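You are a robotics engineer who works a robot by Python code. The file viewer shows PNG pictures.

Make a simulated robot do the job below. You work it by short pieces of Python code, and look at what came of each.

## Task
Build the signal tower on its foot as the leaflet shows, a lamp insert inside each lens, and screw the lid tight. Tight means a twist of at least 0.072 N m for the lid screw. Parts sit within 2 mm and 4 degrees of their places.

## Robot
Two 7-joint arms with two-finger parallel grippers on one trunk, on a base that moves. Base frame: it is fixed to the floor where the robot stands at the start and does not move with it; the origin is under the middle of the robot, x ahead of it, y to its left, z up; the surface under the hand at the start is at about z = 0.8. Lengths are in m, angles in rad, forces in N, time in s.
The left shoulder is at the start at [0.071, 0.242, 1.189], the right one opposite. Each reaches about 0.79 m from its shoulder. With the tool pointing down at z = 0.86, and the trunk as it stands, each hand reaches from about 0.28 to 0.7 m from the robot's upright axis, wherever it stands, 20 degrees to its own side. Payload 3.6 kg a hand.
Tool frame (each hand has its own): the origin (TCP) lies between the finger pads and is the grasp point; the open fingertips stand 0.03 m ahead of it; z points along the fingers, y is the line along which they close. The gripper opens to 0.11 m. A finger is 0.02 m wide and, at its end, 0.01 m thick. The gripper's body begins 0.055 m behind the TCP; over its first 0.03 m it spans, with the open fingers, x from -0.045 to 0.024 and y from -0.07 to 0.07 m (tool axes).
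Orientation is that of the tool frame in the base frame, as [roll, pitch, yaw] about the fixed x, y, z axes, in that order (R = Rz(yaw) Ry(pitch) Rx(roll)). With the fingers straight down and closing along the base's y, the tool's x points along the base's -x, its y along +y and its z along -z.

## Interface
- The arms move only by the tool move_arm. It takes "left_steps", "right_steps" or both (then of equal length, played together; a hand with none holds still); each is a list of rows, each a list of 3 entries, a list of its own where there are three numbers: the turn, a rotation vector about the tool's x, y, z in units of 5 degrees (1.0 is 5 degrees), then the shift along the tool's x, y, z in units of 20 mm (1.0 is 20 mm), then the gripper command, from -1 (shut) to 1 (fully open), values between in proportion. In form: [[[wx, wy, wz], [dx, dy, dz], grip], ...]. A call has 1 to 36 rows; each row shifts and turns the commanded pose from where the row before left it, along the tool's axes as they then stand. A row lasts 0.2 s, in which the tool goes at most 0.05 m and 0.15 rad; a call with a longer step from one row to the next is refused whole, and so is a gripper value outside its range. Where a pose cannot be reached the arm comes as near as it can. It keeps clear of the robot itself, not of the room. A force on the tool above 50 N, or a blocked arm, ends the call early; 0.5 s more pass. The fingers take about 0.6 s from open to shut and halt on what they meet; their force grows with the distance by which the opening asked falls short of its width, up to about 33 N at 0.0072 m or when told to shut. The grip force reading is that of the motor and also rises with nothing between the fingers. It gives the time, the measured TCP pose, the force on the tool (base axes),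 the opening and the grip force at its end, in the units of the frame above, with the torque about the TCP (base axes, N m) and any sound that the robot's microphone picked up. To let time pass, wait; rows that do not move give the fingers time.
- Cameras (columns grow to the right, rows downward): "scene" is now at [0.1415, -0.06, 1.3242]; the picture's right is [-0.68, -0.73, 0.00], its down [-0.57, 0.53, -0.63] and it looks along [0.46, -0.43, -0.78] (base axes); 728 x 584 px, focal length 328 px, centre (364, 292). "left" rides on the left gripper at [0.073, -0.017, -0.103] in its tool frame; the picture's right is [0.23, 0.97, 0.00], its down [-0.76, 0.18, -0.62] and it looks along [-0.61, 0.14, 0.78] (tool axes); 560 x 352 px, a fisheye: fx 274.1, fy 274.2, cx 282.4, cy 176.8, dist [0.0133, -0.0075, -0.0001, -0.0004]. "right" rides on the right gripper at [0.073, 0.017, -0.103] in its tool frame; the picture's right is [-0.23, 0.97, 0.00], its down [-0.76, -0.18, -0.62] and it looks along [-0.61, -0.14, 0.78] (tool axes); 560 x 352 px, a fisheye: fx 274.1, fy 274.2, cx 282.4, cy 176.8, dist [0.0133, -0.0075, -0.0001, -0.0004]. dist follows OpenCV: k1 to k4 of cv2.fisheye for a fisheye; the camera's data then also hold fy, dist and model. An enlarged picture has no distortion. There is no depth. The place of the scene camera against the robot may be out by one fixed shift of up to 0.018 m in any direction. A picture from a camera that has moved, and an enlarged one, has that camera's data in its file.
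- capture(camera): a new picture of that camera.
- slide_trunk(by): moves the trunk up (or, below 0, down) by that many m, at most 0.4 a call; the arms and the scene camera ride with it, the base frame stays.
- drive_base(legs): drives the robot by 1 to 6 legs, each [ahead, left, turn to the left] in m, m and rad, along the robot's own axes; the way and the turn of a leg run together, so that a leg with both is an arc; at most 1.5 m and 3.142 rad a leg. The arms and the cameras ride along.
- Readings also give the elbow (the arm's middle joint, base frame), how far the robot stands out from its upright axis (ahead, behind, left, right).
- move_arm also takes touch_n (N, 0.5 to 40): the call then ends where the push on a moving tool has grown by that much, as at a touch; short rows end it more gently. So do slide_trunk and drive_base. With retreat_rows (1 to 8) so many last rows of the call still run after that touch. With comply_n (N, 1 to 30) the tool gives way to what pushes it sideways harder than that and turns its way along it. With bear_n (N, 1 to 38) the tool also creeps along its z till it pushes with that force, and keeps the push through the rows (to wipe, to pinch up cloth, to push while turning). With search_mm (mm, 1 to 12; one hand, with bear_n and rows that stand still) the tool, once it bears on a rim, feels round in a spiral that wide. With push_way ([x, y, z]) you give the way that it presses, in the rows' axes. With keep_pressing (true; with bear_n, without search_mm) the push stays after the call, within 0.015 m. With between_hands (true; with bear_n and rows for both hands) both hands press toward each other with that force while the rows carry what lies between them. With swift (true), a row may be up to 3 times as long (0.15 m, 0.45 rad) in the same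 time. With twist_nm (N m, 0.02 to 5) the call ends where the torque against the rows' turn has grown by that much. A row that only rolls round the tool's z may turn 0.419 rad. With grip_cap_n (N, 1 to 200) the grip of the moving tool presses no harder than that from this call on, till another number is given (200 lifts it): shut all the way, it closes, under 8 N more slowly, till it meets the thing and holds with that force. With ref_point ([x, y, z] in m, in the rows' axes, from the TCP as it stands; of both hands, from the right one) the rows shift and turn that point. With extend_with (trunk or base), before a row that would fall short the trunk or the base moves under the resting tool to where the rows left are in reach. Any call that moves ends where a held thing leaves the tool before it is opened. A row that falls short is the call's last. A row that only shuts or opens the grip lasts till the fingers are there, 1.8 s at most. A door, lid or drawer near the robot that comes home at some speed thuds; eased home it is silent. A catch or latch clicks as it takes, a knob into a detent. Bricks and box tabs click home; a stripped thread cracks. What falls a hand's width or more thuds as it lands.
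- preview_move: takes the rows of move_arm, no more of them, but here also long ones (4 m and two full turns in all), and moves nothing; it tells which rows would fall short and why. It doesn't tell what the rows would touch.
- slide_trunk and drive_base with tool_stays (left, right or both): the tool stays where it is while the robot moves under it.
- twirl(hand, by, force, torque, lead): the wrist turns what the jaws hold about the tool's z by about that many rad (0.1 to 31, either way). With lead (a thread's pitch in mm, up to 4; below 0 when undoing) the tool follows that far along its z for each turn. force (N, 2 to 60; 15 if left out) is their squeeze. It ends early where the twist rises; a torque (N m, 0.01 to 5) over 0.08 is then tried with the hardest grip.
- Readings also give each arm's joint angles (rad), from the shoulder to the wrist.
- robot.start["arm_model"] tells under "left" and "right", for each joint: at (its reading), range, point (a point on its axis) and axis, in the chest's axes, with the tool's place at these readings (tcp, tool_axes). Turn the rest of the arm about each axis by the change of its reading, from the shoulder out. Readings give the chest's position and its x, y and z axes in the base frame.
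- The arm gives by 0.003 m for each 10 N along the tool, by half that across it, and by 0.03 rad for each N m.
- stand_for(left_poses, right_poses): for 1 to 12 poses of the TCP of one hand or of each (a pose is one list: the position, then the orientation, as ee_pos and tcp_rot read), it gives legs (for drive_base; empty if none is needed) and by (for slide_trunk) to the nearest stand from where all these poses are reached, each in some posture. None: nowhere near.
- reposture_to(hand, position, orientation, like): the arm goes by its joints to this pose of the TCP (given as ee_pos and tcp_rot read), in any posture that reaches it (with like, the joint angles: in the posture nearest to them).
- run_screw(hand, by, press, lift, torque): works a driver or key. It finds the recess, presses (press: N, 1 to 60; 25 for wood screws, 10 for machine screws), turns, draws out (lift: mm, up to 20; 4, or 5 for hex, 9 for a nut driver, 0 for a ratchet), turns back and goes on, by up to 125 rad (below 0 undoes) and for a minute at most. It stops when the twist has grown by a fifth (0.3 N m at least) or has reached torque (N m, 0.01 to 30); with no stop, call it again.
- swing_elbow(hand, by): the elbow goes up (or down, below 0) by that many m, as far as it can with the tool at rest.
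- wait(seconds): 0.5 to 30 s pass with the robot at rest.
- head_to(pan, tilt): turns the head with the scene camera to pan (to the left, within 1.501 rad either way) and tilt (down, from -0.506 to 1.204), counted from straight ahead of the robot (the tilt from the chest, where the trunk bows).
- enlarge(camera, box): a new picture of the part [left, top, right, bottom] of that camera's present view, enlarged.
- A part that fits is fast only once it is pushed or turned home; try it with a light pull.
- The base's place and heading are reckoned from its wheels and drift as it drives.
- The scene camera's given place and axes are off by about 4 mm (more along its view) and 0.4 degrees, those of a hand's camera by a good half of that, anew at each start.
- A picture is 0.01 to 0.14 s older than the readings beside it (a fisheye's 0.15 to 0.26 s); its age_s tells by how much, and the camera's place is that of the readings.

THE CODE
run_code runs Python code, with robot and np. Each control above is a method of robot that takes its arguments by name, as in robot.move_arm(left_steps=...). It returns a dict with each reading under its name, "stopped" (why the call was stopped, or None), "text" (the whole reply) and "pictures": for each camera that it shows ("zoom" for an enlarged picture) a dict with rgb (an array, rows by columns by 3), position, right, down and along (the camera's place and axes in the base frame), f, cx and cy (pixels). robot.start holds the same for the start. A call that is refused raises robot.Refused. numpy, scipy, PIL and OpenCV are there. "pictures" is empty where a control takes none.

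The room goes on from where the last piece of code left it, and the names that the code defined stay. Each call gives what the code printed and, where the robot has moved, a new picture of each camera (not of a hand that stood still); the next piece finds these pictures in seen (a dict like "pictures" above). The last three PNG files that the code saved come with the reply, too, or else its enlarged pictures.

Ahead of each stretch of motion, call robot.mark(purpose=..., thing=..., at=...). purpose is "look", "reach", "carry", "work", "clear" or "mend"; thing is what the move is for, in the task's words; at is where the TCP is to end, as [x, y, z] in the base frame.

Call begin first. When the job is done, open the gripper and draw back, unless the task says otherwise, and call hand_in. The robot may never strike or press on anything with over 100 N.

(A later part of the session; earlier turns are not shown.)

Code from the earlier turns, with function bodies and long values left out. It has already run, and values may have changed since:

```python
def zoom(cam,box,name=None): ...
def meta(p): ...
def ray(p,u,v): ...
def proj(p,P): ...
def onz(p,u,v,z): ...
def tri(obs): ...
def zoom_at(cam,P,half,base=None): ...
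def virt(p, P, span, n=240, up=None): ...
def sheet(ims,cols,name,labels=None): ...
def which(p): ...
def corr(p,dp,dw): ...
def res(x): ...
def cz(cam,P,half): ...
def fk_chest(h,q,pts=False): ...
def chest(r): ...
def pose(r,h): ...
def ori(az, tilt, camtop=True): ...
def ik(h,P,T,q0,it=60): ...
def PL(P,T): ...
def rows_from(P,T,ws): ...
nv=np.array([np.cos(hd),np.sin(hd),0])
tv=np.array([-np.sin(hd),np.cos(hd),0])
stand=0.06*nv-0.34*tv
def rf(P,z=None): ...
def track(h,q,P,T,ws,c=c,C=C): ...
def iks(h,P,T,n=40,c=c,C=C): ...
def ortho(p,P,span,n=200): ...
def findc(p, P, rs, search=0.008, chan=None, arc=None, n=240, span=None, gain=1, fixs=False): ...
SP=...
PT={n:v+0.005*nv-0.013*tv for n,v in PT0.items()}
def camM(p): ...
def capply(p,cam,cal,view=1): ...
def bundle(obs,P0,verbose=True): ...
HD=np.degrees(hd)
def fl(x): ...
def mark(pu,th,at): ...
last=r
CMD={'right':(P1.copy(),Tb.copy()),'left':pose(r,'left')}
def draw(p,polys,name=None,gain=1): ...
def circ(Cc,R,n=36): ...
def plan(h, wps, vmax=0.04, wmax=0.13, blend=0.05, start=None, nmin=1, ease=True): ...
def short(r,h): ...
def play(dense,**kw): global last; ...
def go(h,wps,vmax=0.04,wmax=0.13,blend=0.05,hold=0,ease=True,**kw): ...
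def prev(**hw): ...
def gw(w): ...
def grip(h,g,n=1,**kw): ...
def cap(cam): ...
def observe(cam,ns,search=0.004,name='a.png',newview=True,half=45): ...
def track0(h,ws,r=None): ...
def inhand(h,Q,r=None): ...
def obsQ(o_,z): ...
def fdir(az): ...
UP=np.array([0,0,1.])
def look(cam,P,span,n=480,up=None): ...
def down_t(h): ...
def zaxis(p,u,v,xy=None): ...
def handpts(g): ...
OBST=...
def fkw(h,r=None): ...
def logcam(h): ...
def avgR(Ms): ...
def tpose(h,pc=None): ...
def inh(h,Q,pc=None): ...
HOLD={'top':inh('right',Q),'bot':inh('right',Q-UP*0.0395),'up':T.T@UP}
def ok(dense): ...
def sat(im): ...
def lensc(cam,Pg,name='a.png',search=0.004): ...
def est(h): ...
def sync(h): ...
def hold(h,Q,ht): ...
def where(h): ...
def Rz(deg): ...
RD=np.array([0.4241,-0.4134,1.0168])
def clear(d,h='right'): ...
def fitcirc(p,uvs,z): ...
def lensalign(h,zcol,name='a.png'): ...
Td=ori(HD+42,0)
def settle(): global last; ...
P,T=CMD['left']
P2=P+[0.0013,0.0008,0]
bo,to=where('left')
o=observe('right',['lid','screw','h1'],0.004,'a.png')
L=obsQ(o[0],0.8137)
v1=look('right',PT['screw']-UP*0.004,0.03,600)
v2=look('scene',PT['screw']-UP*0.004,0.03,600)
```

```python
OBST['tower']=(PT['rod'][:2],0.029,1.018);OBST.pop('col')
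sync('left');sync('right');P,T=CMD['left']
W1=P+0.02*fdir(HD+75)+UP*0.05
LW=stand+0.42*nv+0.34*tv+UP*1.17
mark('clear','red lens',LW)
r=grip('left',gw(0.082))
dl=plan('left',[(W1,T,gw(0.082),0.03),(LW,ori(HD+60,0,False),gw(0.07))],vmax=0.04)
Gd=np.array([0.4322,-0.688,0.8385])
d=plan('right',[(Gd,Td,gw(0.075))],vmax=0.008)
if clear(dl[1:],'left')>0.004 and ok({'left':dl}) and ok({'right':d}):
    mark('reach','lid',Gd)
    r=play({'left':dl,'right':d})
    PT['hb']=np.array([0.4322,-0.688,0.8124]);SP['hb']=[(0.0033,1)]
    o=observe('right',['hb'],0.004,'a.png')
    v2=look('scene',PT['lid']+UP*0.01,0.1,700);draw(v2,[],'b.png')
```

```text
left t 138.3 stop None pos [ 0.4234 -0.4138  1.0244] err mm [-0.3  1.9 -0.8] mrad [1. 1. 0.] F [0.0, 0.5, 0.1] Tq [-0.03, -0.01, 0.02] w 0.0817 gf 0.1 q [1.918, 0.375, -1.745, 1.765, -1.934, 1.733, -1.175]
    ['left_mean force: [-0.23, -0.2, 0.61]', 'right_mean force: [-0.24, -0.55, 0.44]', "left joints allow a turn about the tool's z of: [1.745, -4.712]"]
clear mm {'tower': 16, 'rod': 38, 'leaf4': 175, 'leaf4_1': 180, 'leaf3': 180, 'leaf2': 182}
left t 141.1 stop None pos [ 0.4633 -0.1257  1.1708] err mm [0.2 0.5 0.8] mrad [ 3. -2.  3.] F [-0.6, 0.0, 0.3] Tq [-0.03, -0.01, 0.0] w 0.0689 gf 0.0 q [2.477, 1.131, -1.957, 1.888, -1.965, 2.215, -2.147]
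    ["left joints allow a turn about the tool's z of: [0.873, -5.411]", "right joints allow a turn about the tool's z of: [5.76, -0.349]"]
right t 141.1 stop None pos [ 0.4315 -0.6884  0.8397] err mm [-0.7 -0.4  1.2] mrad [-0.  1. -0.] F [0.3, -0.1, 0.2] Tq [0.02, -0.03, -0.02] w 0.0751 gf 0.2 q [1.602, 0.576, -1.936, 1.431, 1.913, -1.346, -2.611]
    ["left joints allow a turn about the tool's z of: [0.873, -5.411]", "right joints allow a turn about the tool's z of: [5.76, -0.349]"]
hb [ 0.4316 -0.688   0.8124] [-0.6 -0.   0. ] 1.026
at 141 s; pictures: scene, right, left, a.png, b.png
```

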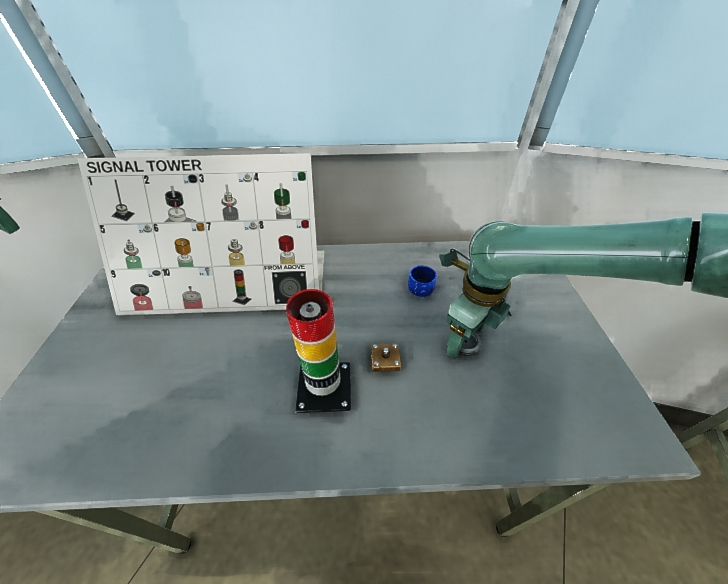

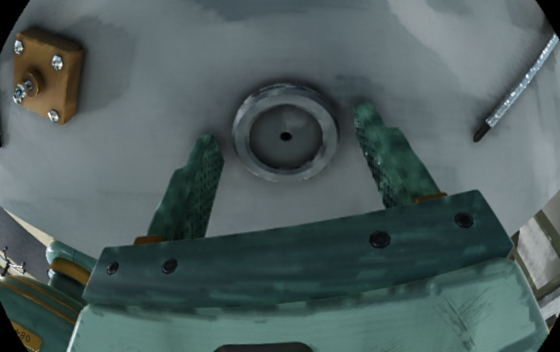

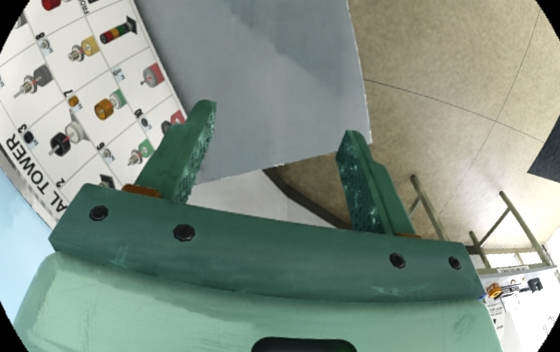

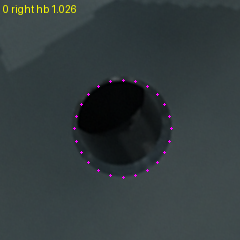

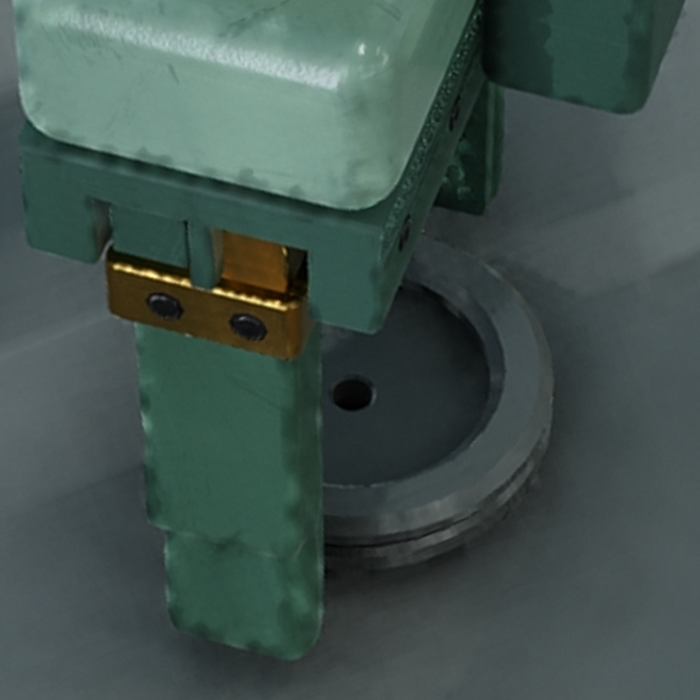

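```python
r=grip('right',-1,grip_cap_n=22)
o=observe('right',['hb'],0.004,'a.png')
if abs(last['right_grip_width']-0.0565)<0.0025:
    hold('right',obsQ(o[0],0.8124),0.008);sync('right');P,T=CMD['right']
    T2=Rz(28)@T
    RR=np.array([0.4266,-0.4122,1.017])
    A=RR+UP*0.016-0.035*fdir(HD+70)-T2@HOLD['bot']
    d=plan('right',[(P+UP*0.09,T,-1,0.05),(A+UP*0.003-0.06*tv,T2,-1,0.04),(A,T2,-1)],vmax=0.038);d+=d[-1:]*2
    print(len(d),[np.round((p+t@HOLD['bot']-RD)*1000) for p,t,g in d[-8:]])
    if clear(d[1:])>0.008 and ok({'right':d}):
        mark('carry','lid',[*RR[:2],1.047])
        r=play({'right':d})
        bo,to=where('right');PT['hb']=to
        o=observe('right',['rod','hb'],0.005,'b.png')
        Q=lensc('right',RR,'c.png',0.005)
```

```text
right t 142.4 stop None pos [ 0.4312 -0.6879  0.8395] err mm [-1.   0.1  1. ] mrad [-1.  3. -0.] F [-0.3, 0.2, 0.4] Tq [0.04, -0.01, -0.01] w 0.0565 gf 17.1 q [1.602, 0.574, -1.934, 1.431, 1.913, -1.349, -2.611]
    ['left_mean force: [-0.11, -0.21, 0.45]', 'right_mean force: [-0.03, 0.01, 0.12]', "right joints allow a turn about the tool's z of: [5.76, -0.349]"]
hb [ 0.4314 -0.6871  0.8124] [-0.8  0.9  0. ] 1.028
{'top': array([-0.0002, -0.    ,  0.0259]), 'bot': array([-0.0001, -0.    ,  0.0339]), 'up': array([-0.003,  0.   , -1.   ])}
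15 [array([ -20., -150.,  -29.]), array([ -26., -122.,   -8.]), array([-30., -94.,  10.]), array([-27., -62.,  18.]), array([-21., -39.,  17.]), array([-18., -27.,  16.]), array([-18., -27.,  16.]), array([-18., -27.,  16.])]
clear mm {'tower': 20, 'rod': 37, 'table': 39, 'holder': 85, 'screw': 108, 'blue': 114}
right t 145.6 stop None pos [ 0.4059 -0.4418  1.068 ] err mm [-0.7 -1.2  1.1] mrad [ 3. -5. -1.] F [0.3, 1.4, 1.0] Tq [-0.02, 0.01, 0.01] w 0.0565 gf 17.4 q [2.049, 0.127, -1.763, 1.585, 2.424, -1.709, -2.438]
    ['left_mean force: [-0.24, 0.23, 0.05]', 'right_mean force: [0.27, 0.02, -0.16]', "right joints allow a turn about the tool's z of: [5.934, -1.222]"]
bottom [ 0.4067 -0.4412  1.0339] top [ 0.4067 -0.4412  1.0419] up [-0.0055 -0.0029  1.    ]
rod [ 0.4273 -0.4109  1.0168] [3.2 2.3 0. ] 1.016
hb [ 0.407  -0.4407  1.0419] [0.3 0.5 0. ] 1.057
lens [ 0.4278 -0.4107  1.017 ] [ 0.4276 -0.411   1.017 ]
at 146 s; pictures: scene, right, a.png, b.png, c.png
```

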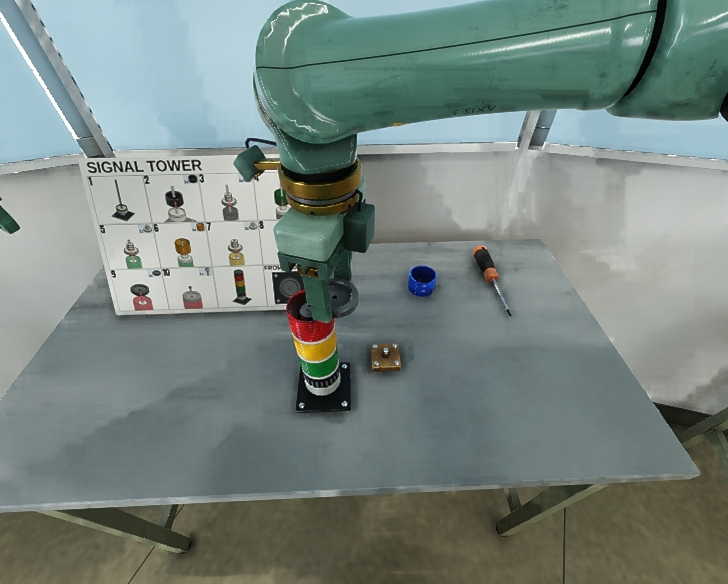

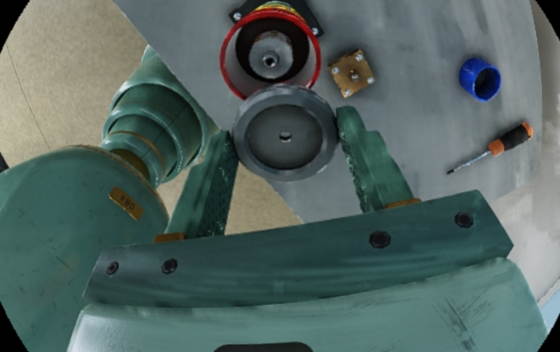

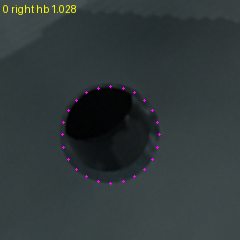

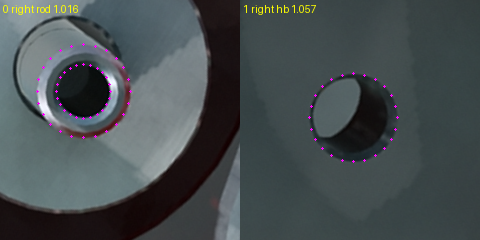

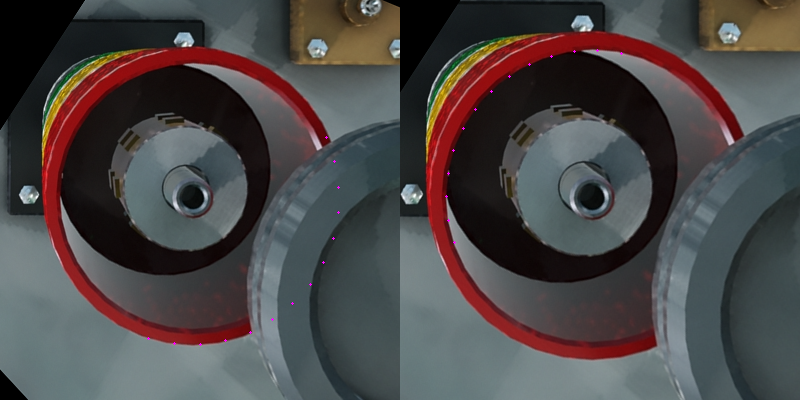

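```python
Pc,Tc=tpose('right');tc_=Pc+Tc@HOLD['top'];dz=tc_[2]-to[2]
top_c=obsQ(o[1],tc_[2]);rod_c=obsQ(o[0],RD[2]+dz)+[0.0003,0,0]
sh=rod_c-top_c-(bo-to);print(tc_,top_c,rod_c,sh)
Pe,Te=est('right');P,T=CMD['right']
r=go('right',[(P+sh+UP*0.005,T,-1)],vmax=0.018,hold=2)
bo,to=where('right');print('moved',est('right')[0]-Pe)
v2=look('scene',RD,0.09,800);draw(v2,[],'a.png')
v=look('right',RR,0.09,800,up=fdir(HD+58));
Pc,Tc=tpose('right');tc_=Pc+Tc@HOLD['top']
draw(v,[circ([*tc_[:2],1.017],0.0288),circ(tc_+UP*0.003,0.0288)],'b.png');
```

```text
[ 0.4069 -0.4408  1.0419] [ 0.407  -0.4407  1.0419] [ 0.4276 -0.4109  1.0169] [ 0.0206  0.0298 -0.0171]
right t 147.1 stop None pos [ 0.4256 -0.4107  1.0553] err mm [-1.6  0.1  0.5] mrad [ 3. -5. -1.] F [0.4, -0.8, -0.7] Tq [0.06, -0.02, 0.03] w 0.0565 gf 17.1 q [2.018, 0.009, -1.78, 1.431, 2.423, -1.698, -2.478]
    ['left_mean force: [-0.07, -0.13, -0.03]', 'right_mean force: [0.03, -0.14, -0.29]', "right joints allow a turn about the tool's z of: [5.934, -1.222]"]
bottom [ 0.4265 -0.4114  1.0218] top [ 0.4264 -0.4115  1.0298] up [-0.0044 -0.0035  1.    ]
moved [ 0.0198  0.0297 -0.0121]
at 147 s; pictures: scene, right, a.png, b.png
```

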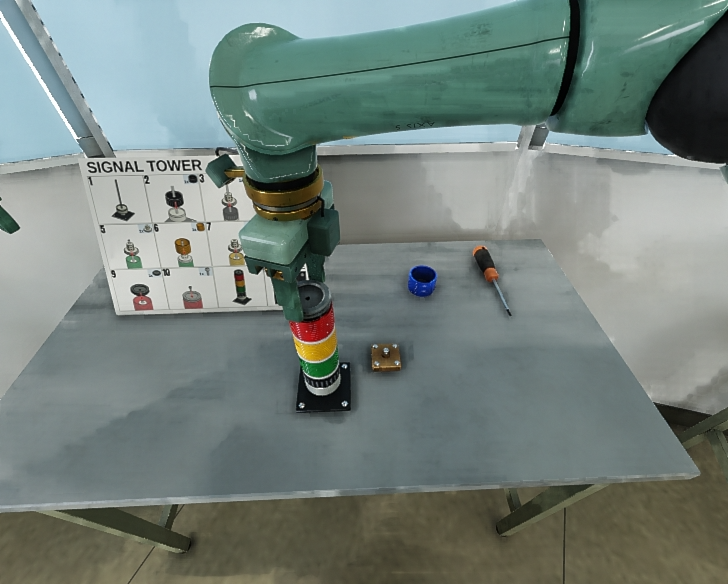

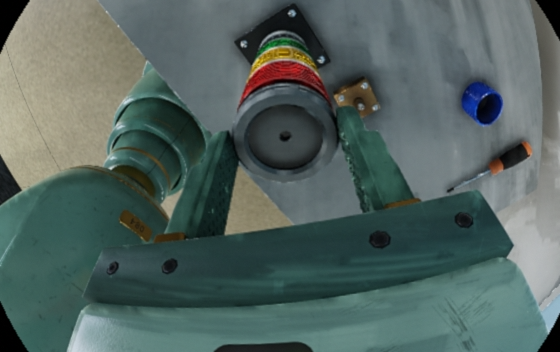

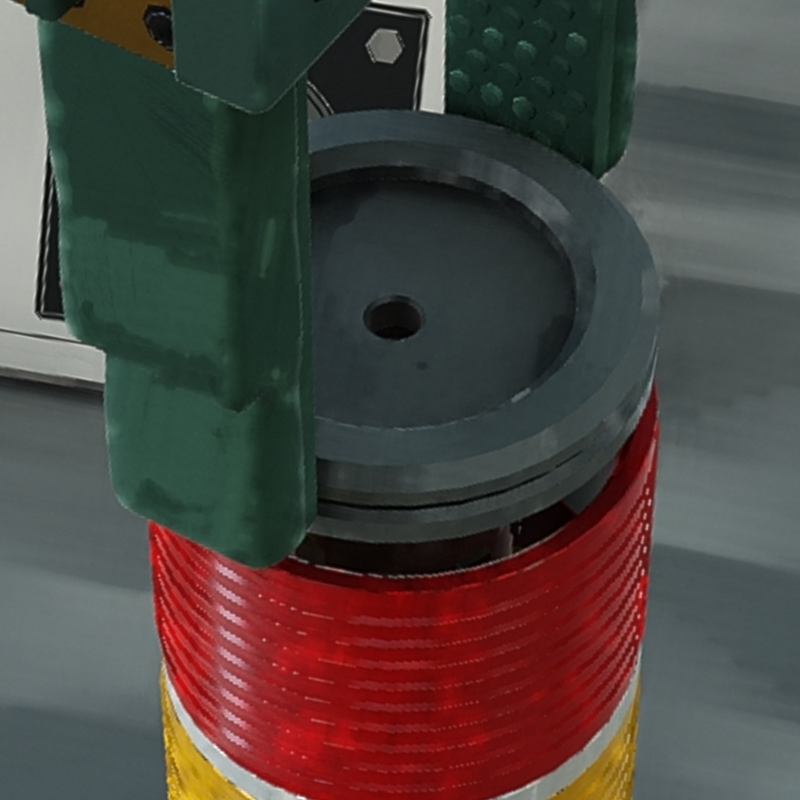

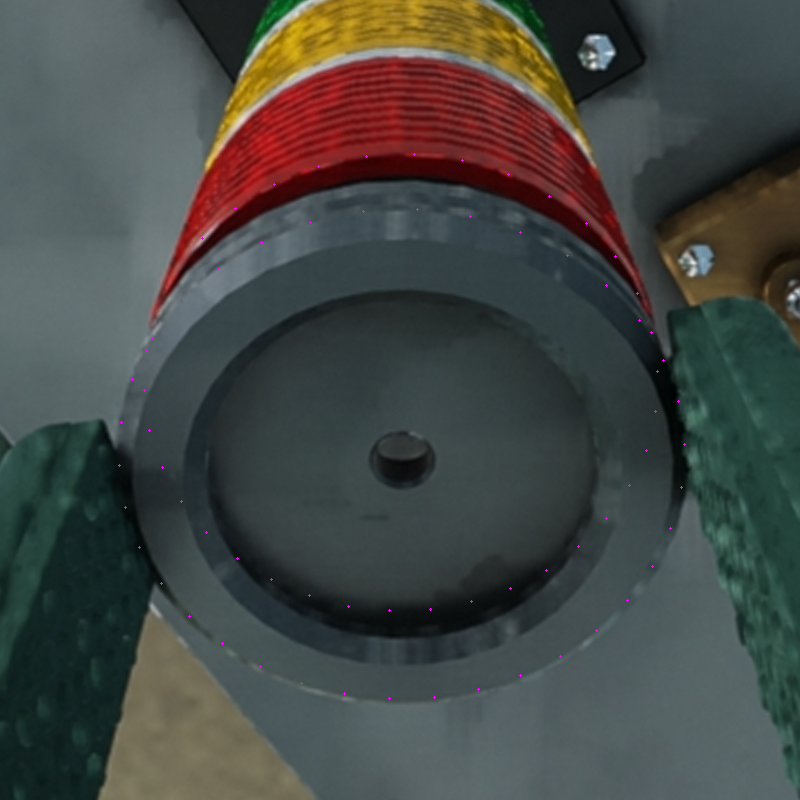

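```python
P,T=CMD['right']
P2=P-0.0007*fdir(HD+65)
r=play({'right':[(P2-UP*z,T,-1) for z in(0.001,0.003,0.005,0.007,0.009,0.011,0.013,0.015,0.017)]},touch_n=9)
settle();bo,to=where('right')
v2=look('scene',RD,0.09,800);draw(v2,[],'a.png')
v=look('right',to,0.03,600,up=fdir(HD+58));draw(v,[],'b.png');
```

```text
right t 149.2 stop stopped in row 8 (right hand): the force on the tool changed by as much as was asked; the commanded pose now lies on the row's line, as far along as the tool got pos [ 0.4264 -0.4128  1.0478] err mm [-0.3 -1.5 10. ] mrad [ 5. -5. -1.] F [-0.4, 0.4, 3.3] Tq [0.04, 0.02, 0.0] w 0.0565 gf 16.5 q [2.0, 0.01, -1.782, 1.435, 2.4, -1.689, -2.478]
    ["right joints allow a turn about the tool's z of: [5.934, -1.222]", "stopped in row 8 (right hand): the force on the tool changed by as much as was asked; the commanded pose now lies on the row's line, as far along as the tool got"]
bottom [ 0.4268 -0.4122  1.0139] top [ 0.4267 -0.4122  1.0219] up [-0.0037 -0.0042  1.    ]
at 150 s; pictures: scene, right, a.png, b.png
```

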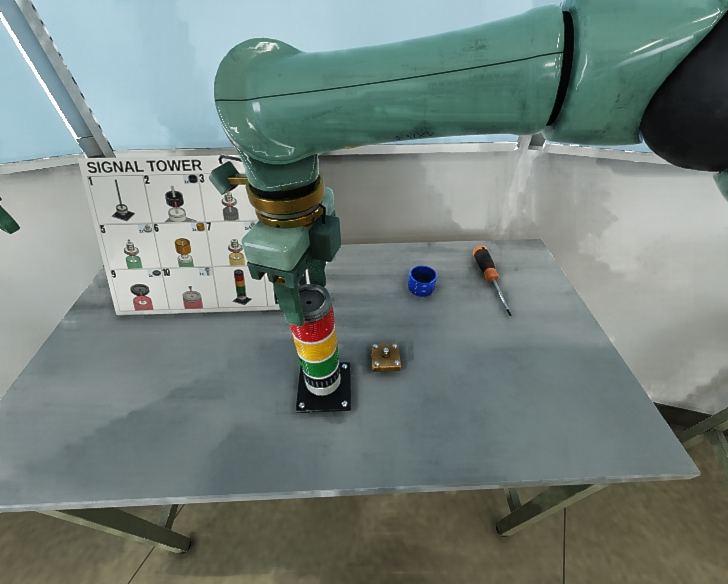

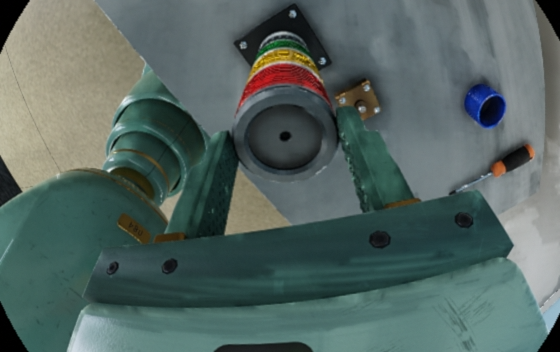

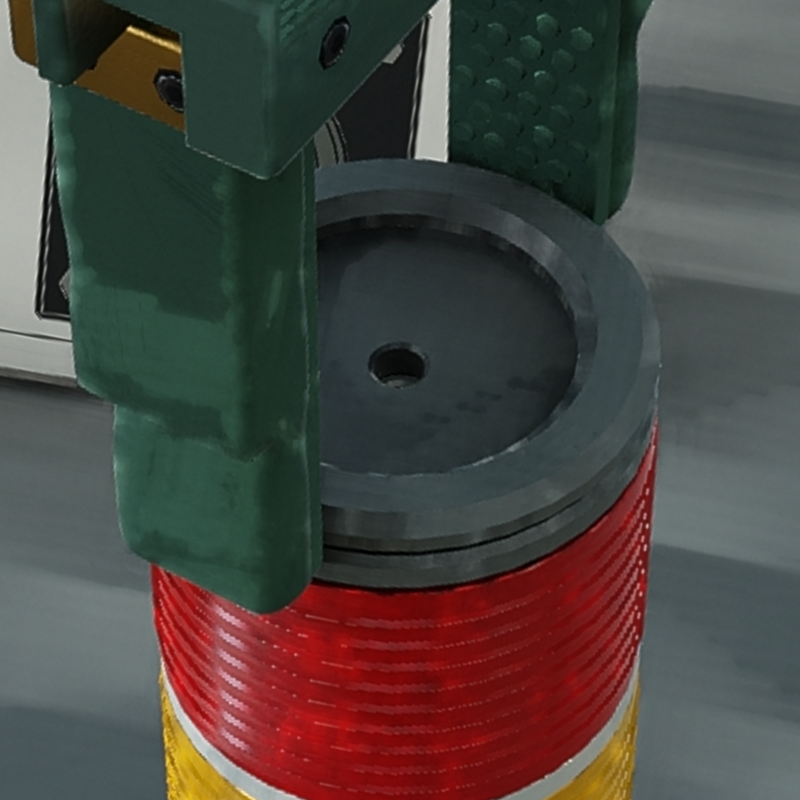

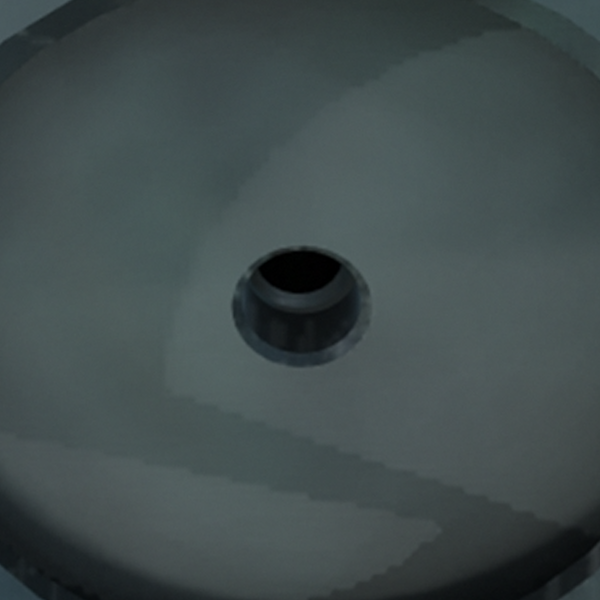

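```python
LIDH=to.copy()
OBST['tower']=(PT['rod'][:2]+[0.003,0.001],0.029,1.028);OBST.pop('rod')
sync('right');P,T=CMD['right']
Ts=ori(HD+68,0);Gs=np.array([0.4465,-0.533,0.8595])
W1=P+UP*0.035-0.01*fdir(HD+70)
mark('clear','lid',W1)
r=grip('right',gw(0.078))
d=plan('right',[(W1,T,gw(0.078),0.02),(np.array([*Gs[:2],1.07])-0.012*tv,Ts,gw(0.04),0.04),(Gs+UP*0.025,Ts,gw(0.03))],vmax=0.036);d+=d[-1:]*2
if clear(d[1:])>0.008 and ok({'right':d}):
    mark('reach','lid screw',Gs)
    r=play({'right':d})
    PT['hb']=np.array([*Gs[:2],0.8366]);SP['hb']=[(0.0034,0),(0.0027,0)]
    o=observe('right',['h1','h2','hb'],0.006,'a.png')
    v=look('right',PT['hb'],0.04,600,up=fdir(HD+58));v2=look('scene',PT['screw']+UP*0.01,0.06,600)
    sheet([v['rgb'],v2['rgb']],2,'b.png')
```

```text
right t 150.3 stop None pos [ 0.4265 -0.4114  1.0461] err mm [-0.3  0.7 -1.7] mrad [-0.  0.  0.] F [0.6, 0.0, 0.6] Tq [0.02, -0.01, -0.01] w 0.0779 gf 0.1 q [1.998, 0.009, -1.782, 1.436, 2.4, -1.689, -2.477]
    ['left_mean force: [0.1, -0.31, -0.06]', 'right_mean force: [-0.11, -0.09, 0.75]', "right joints allow a turn about the tool's z of: [5.934, -1.222]"]
clear mm {'screw': 18, 'tower': 21, 'holder': 31, 'table': 49, 'leaf2': 103, 'leaf3': 114}
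right t 153.2 stop None pos [ 0.4446 -0.5333  0.8831] err mm [-1.9 -0.3 -1.4] mrad [ 1. -2.  0.] F [-0.2, 0.4, -0.1] Tq [0.01, 0.02, 0.04] w 0.0292 gf 0.1 q [1.651, 0.267, -1.866, 1.449, 1.979, -1.487, -2.702]
    ['left_mean force: [-0.06, -0.05, 0.04]', 'right_mean force: [0.32, 0.07, -0.39]', "right joints allow a turn about the tool's z of: [6.109, -0.349]"]
h1 [ 0.4244 -0.5423  0.8226] [3.6 2.4 0. ] 1.0
h2 [ 0.4339 -0.5081  0.8226] [3.4 2.  0. ] 1.008
hb [ 0.4462 -0.5301  0.8366] [-0.3  2.9  0. ] 1.057
at 153 s; pictures: scene, right, a.png, b.png
```

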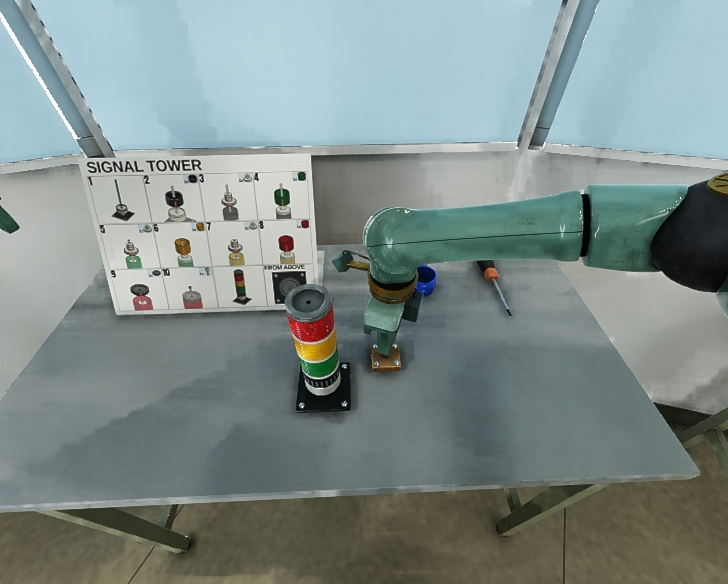

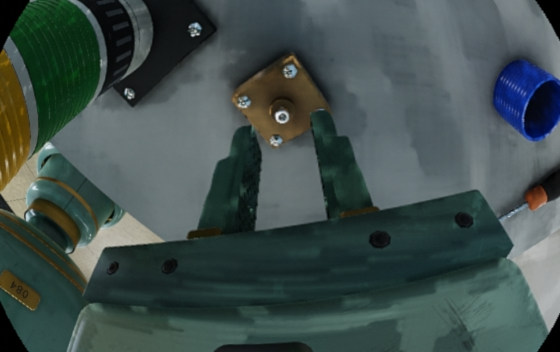

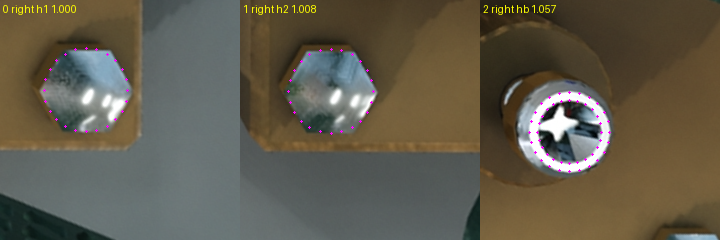

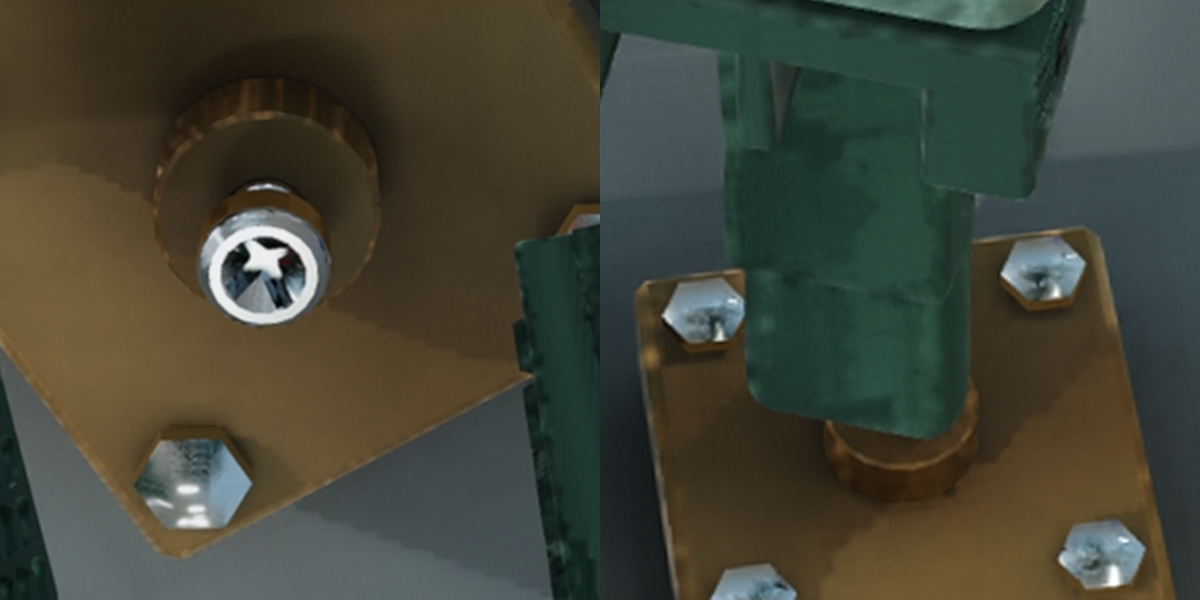

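```python
def fingerlines(h,w):
    P,T=tpose(h);Ls=[]
    for sg in(-1,1):
        Ls.append([P+T@[x,sg*w/2,0.03] for x in np.linspace(-.01,.01,21)])
        for x in(-.01,.01): Ls.append([P+T@[x,sg*w/2,z] for z in np.linspace(-0.02,.03,26)])
        Ls.append([P+T@[.01,sg*(w/2+y),0.03] for y in np.linspace(0,.01,11)])
    return Ls
P,T=tpose('right')
v=look('right',P+T@[0,0,0.02],0.065,900,up=fdir(HD+68));draw(v,fingerlines('right',last['right_grip_width']),'a.png',1.5)
v2=look('scene',P+T@[0,0,0.02],0.065,800);draw(v2,fingerlines('right',last['right_grip_width']),'b.png',1.3)
SP['h3']=SP['h4']=SP['b3']=SP['b4']=SP['h1'];PT['h4']=PT['h1']+PT['h3']-PT['h2'];PT['h4'][2]=PT['h3'][2]=PT['h1'][2];PT['b4']=PT['b1']+PT['b3']-PT['b2'];PT['b4'][2]=PT['b1'][2]
o2=observe('right',['h1','h2','h3','b1','b4'],0.006,'c.png')
print(inh('right',obsQ(o[2],0.8366)))
```

```text
h1 [ 0.4244 -0.5423  0.8226] [3.6 2.4 0. ] 0.997
h2 [ 0.4339 -0.5081  0.8226] [3.4 2.  0. ] 1.008
h3 [ 0.4683 -0.5176  0.8226] [2.4 2.6 0. ] 1.008
b1 [ 0.3854 -0.4357  0.8134] [4.5 1.8 0. ] 1.017
b4 [ 0.4521 -0.4544  0.8134] [3.3 1.6 0. ] 1.024
[ 0.0017 -0.0012  0.0465]
at 153 s; pictures: a.png, b.png, c.png
```

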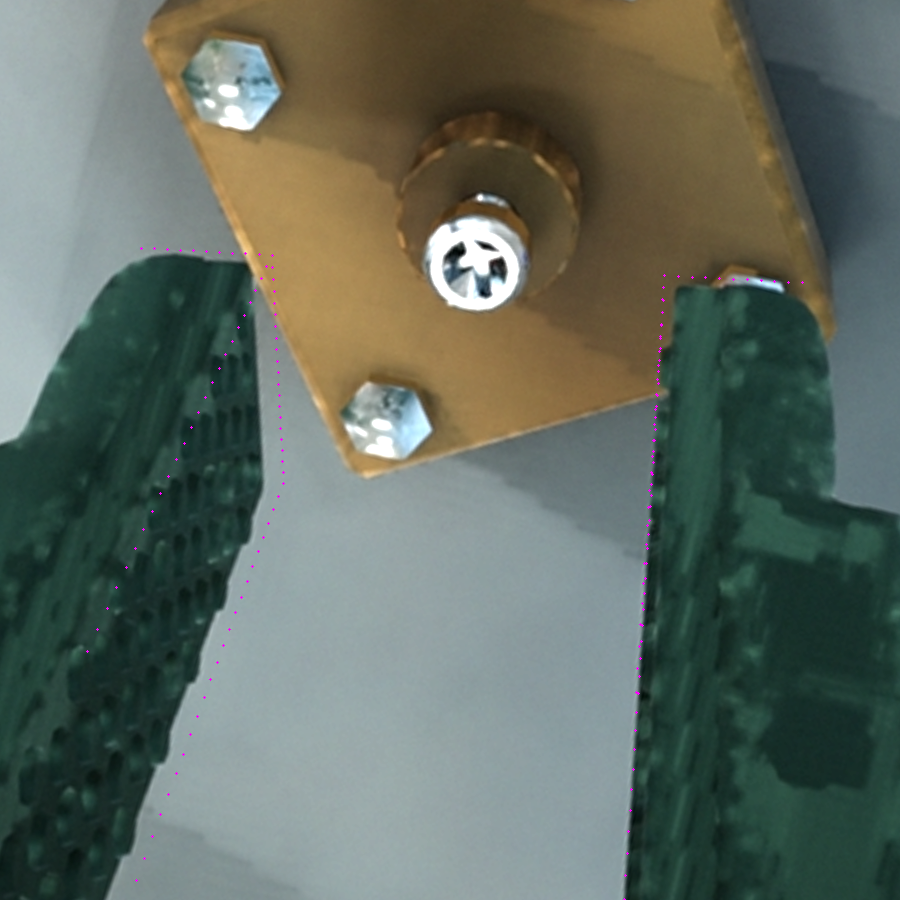

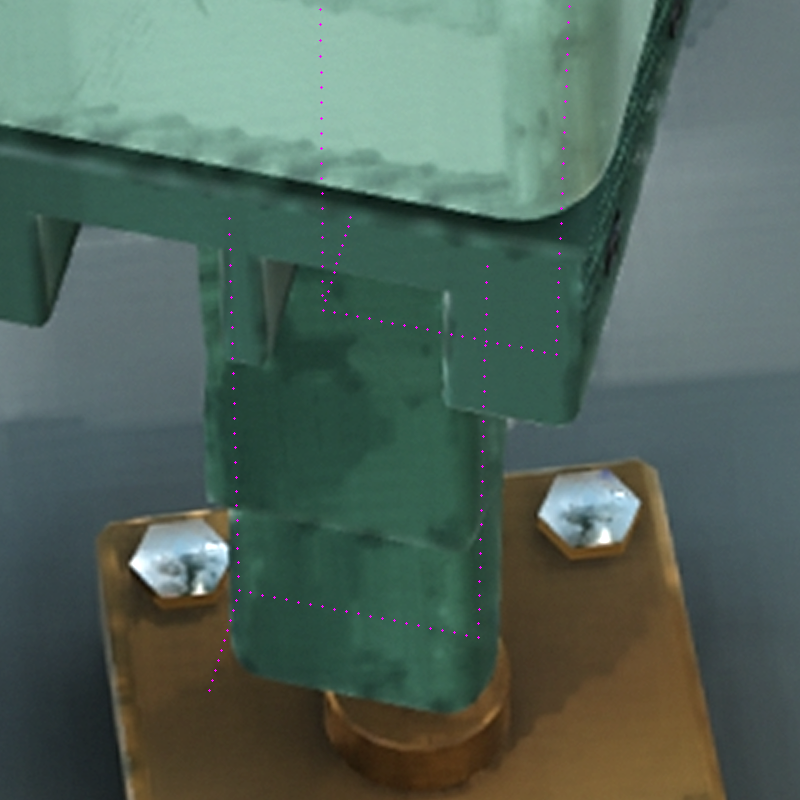

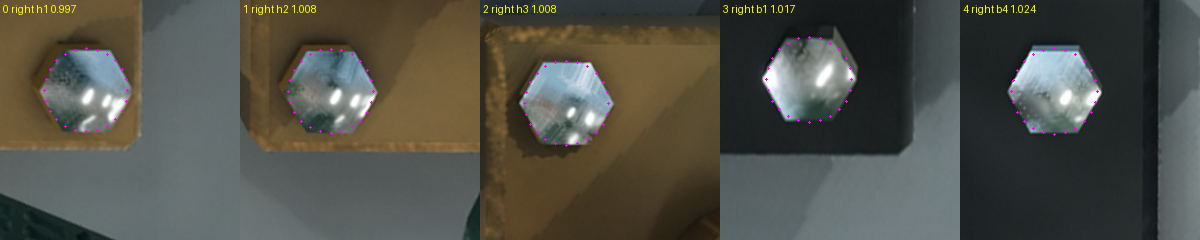

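```python
sync('right');P,T=CMD['right']
sc_=inh('right',obsQ(o[2],0.8358))+[0.0005,0.0002,0]
G=P+T@(sc_-[0,0,0.0237]);print(sc_,G)
r=go('right',[(G+UP*0.008,Ts,gw(0.024),0.004),(G,Ts,gw(0.022))],vmax=0.008,hold=2)
P,T=tpose('right');PT['hb']=P+T@[0,0,0.0237];SP['hb']=[(0.0036,0),(0.00285,0)]
o=observe('right',['hb','h1','h2'],0.005,'a.png')
print(inh('right',obsQ(o[0],PT['hb'][2])))
v=look('right',P+T@[0,0,0.025],0.05,700,up=fdir(HD+68));draw(v,fingerlines('right',last['right_grip_width']),'b.png',1.3);
```

```text
[ 0.0019 -0.0011  0.0473] [ 0.4458 -0.5306  0.8597]
right t 154.6 stop None pos [ 0.4459 -0.5314  0.8603] err mm [ 0.1 -0.8  0.6] mrad [-2.  4. -2.] F [-0.4, 0.4, 0.7] Tq [-0.01, 0.02, 0.01] w 0.0222 gf 0.0 q [1.6, 0.244, -1.873, 1.401, 1.939, -1.464, -2.719]
    ['left_mean force: [0.07, 0.43, -0.35]', 'right_mean force: [0.08, 0.4, 0.11]', "right joints allow a turn about the tool's z of: [6.109, -0.349]"]
hb [ 0.4469 -0.5289  0.836 ] [0.2 0.4 0. ] 0.994
h1 [ 0.4255 -0.5409  0.8226] [4.7 3.8 0. ] 1.017
h2 [ 0.435  -0.5069  0.8226] [4.5 3.1 0. ] 1.004
[ 0.0005 -0.0001  0.0237]
at 155 s; pictures: scene, right, a.png, b.png
```

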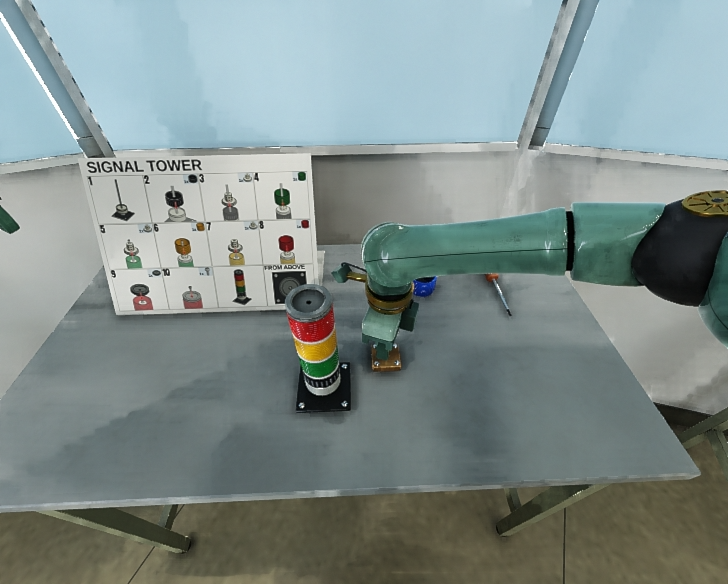

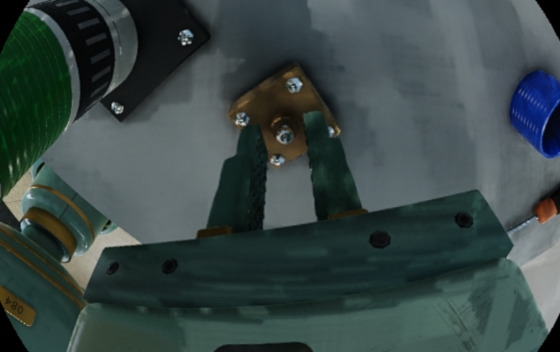

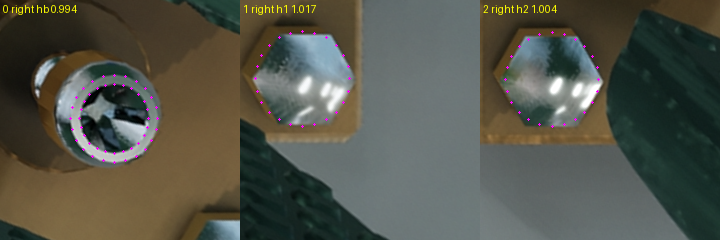

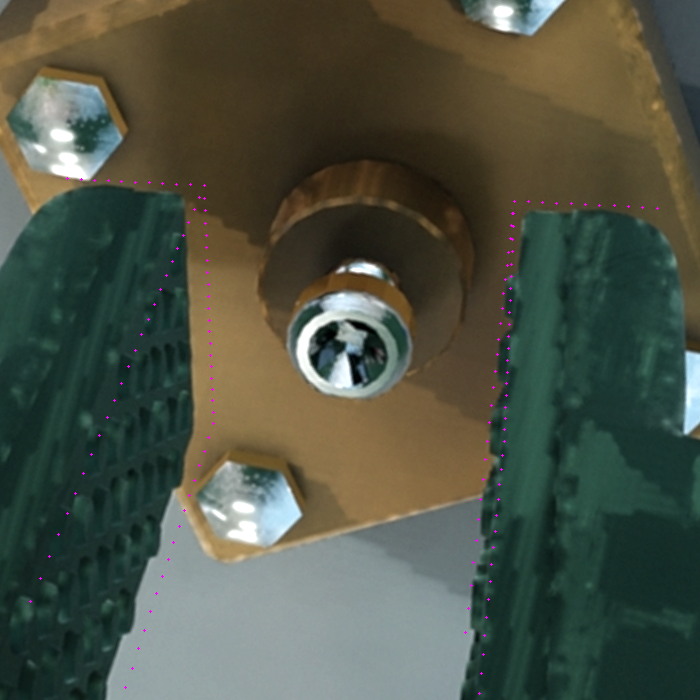

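```python
r=grip('right',-1,grip_cap_n=22)
P,T=CMD['right']
if 0.005<last['right_grip_width']<0.011:
    mark('carry','lid screw',[*LIDH[:2],1.056])
    r=play({'right':[(P+UP*z,T,-1) for z in(0.003,0.007,0.012,0.017,0.022)]},touch_n=8)
    P,T=tpose('right');PT['hb']=P+T@[0,0,0.0237]
    o=observe('right',['hb'],0.003,'a.png');print(inh('right',obsQ(o[0],PT['hb'][2])))
    v=look('right',P+T@[0,0,0.028],0.035,700,up=fdir(HD+68));draw(v,[],'b.png',1.3);
```

```text
right t 155.6 stop None pos [ 0.4462 -0.5316  0.8603] err mm [ 0.4 -1.   0.6] mrad [-5.  6. -1.] F [-0.5, -0.8, 0.1] Tq [-0.01, 0.02, -0.01] w 0.0077 gf 25.2 q [1.6, 0.243, -1.871, 1.396, 1.943, -1.468, -2.723]
    ['left_mean force: [-0.03, -0.01, -0.06]', 'right_mean force: [-0.37, 0.24, 0.19]', "right joints allow a turn about the tool's z of: [6.109, -0.349]"]
right t 157.1 stop None pos [ 0.4464 -0.5309  0.8823] err mm [ 0.6 -0.3  0.6] mrad [-3.  6.  0.] F [-0.7, -0.3, 0.0] Tq [0.01, 0.0, 0.01] w 0.0077 gf 25.1 q [1.641, 0.257, -1.857, 1.431, 1.983, -1.504, -2.7]
    ["right joints allow a turn about the tool's z of: [6.109, -0.349]"]
hb [ 0.4454 -0.531   0.8594] [-0.9 -1.1  0. ] 1.014
[-0.0014 -0.0001  0.0237]
at 157 s; pictures: scene, right, a.png, b.png
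```

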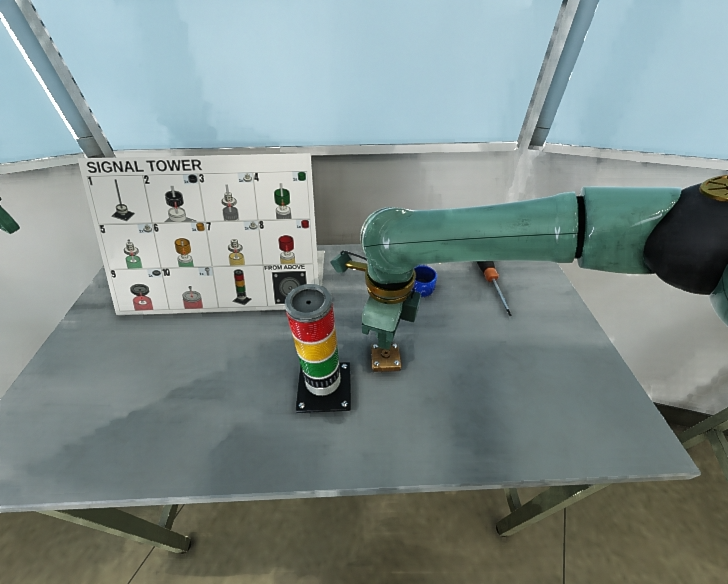

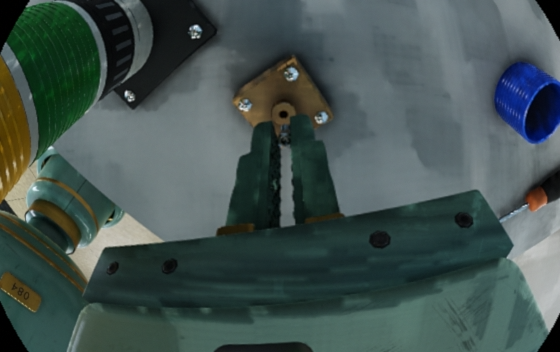

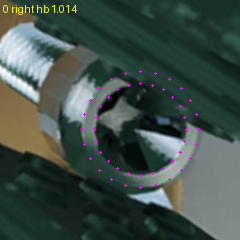

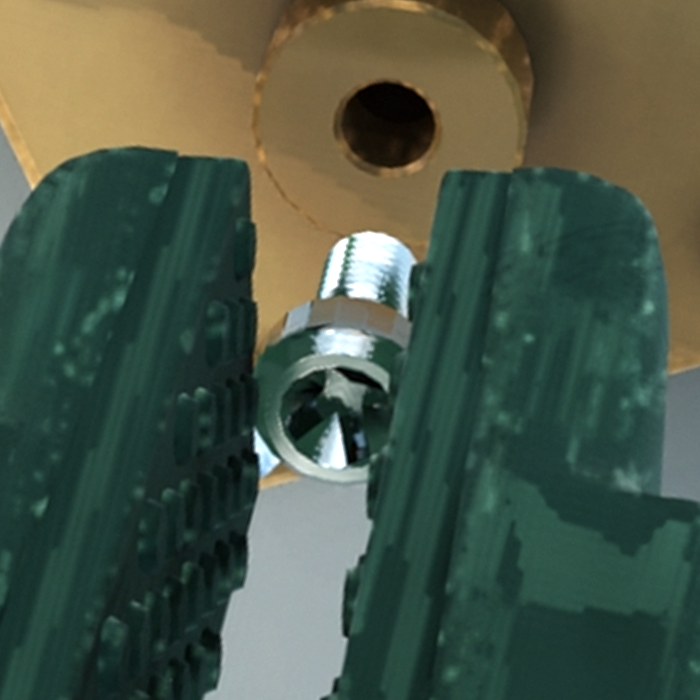

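```python
sync('right');P,T=CMD['right']
up=T.T@UP
HOLD.update(top=np.array([-0.001,0,0.0237]),up=up);HOLD['bot']=HOLD['top']-0.016*up
T2=Rz(-58)@T
OBST.pop('screw')
A=LIDH+UP*0.025-T2@HOLD['bot'];B=LIDH+UP*0.008-T2@HOLD['bot']
d=plan('right',[(np.array([*P[:2],1.03])-0.01*tv,T,-1,0.03),(A-0.055*tv,Rz(-30)@T,-1,0.03),(A,T2,-1,0.01),(B,T2,-1)],vmax=0.036);d+=d[-1:]*2
print(len(d),[np.round((p+t@HOLD['bot']-LIDH)*1000) for p,t,g in d[-13:]])
if clear(d[1:])>0.008 and ok({'right':d}):
    r=play({'right':d})
    bo,to=where('right')
    v=look('right',bo,0.04,700);v2=look('scene',bo-[0.003,0.001,0],0.04,700)
    sheet([draw(v,[],gain=1.2),draw(v2,[],gain=1.2)],2,'a.png')
```

```text
17 [array([  16., -126.,  -44.]), array([  11., -115.,  -23.]), array([  4., -99.,  -9.]), array([ -3., -81.,   4.]), array([ -9., -63.,  16.]), array([-10., -47.,  22.]), array([ -9., -34.,  25.]), array([ -6., -20.,  25.]), array([-2., -7., 25.]), array([-0., -0., 19.]), array([0., 0., 8.]), array([0., 0., 8.]), array([0., 0., 8.])]
clear mm {'tower': 11, 'holder': 62, 'table': 81, 'leaf3': 115, 'leaf2': 118, 'leaf4': 133}
right t 160.7 stop None pos [ 0.4275 -0.4126  1.069 ] err mm [-0.4 -0.2 -0.6] mrad [-1. -2. -2.] F [-0.2, 1.0, -0.5] Tq [-0.02, 0.01, 0.01] w 0.0077 gf 25.1 q [2.199, -0.038, -1.974, 1.417, 2.588, -1.52, -1.602]
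    ['left_mean force: [0.05, -0.36, 0.04]', 'right_mean force: [0.2, -0.05, -0.27]', "right joints allow a turn about the tool's z of: [4.887, -2.269]"]
bottom [ 0.4256 -0.4127  1.0297] top [ 0.4256 -0.4127  1.0457] up [-0.0029  0.0012  1.    ]
at 161 s; pictures: scene, right, a.png
```

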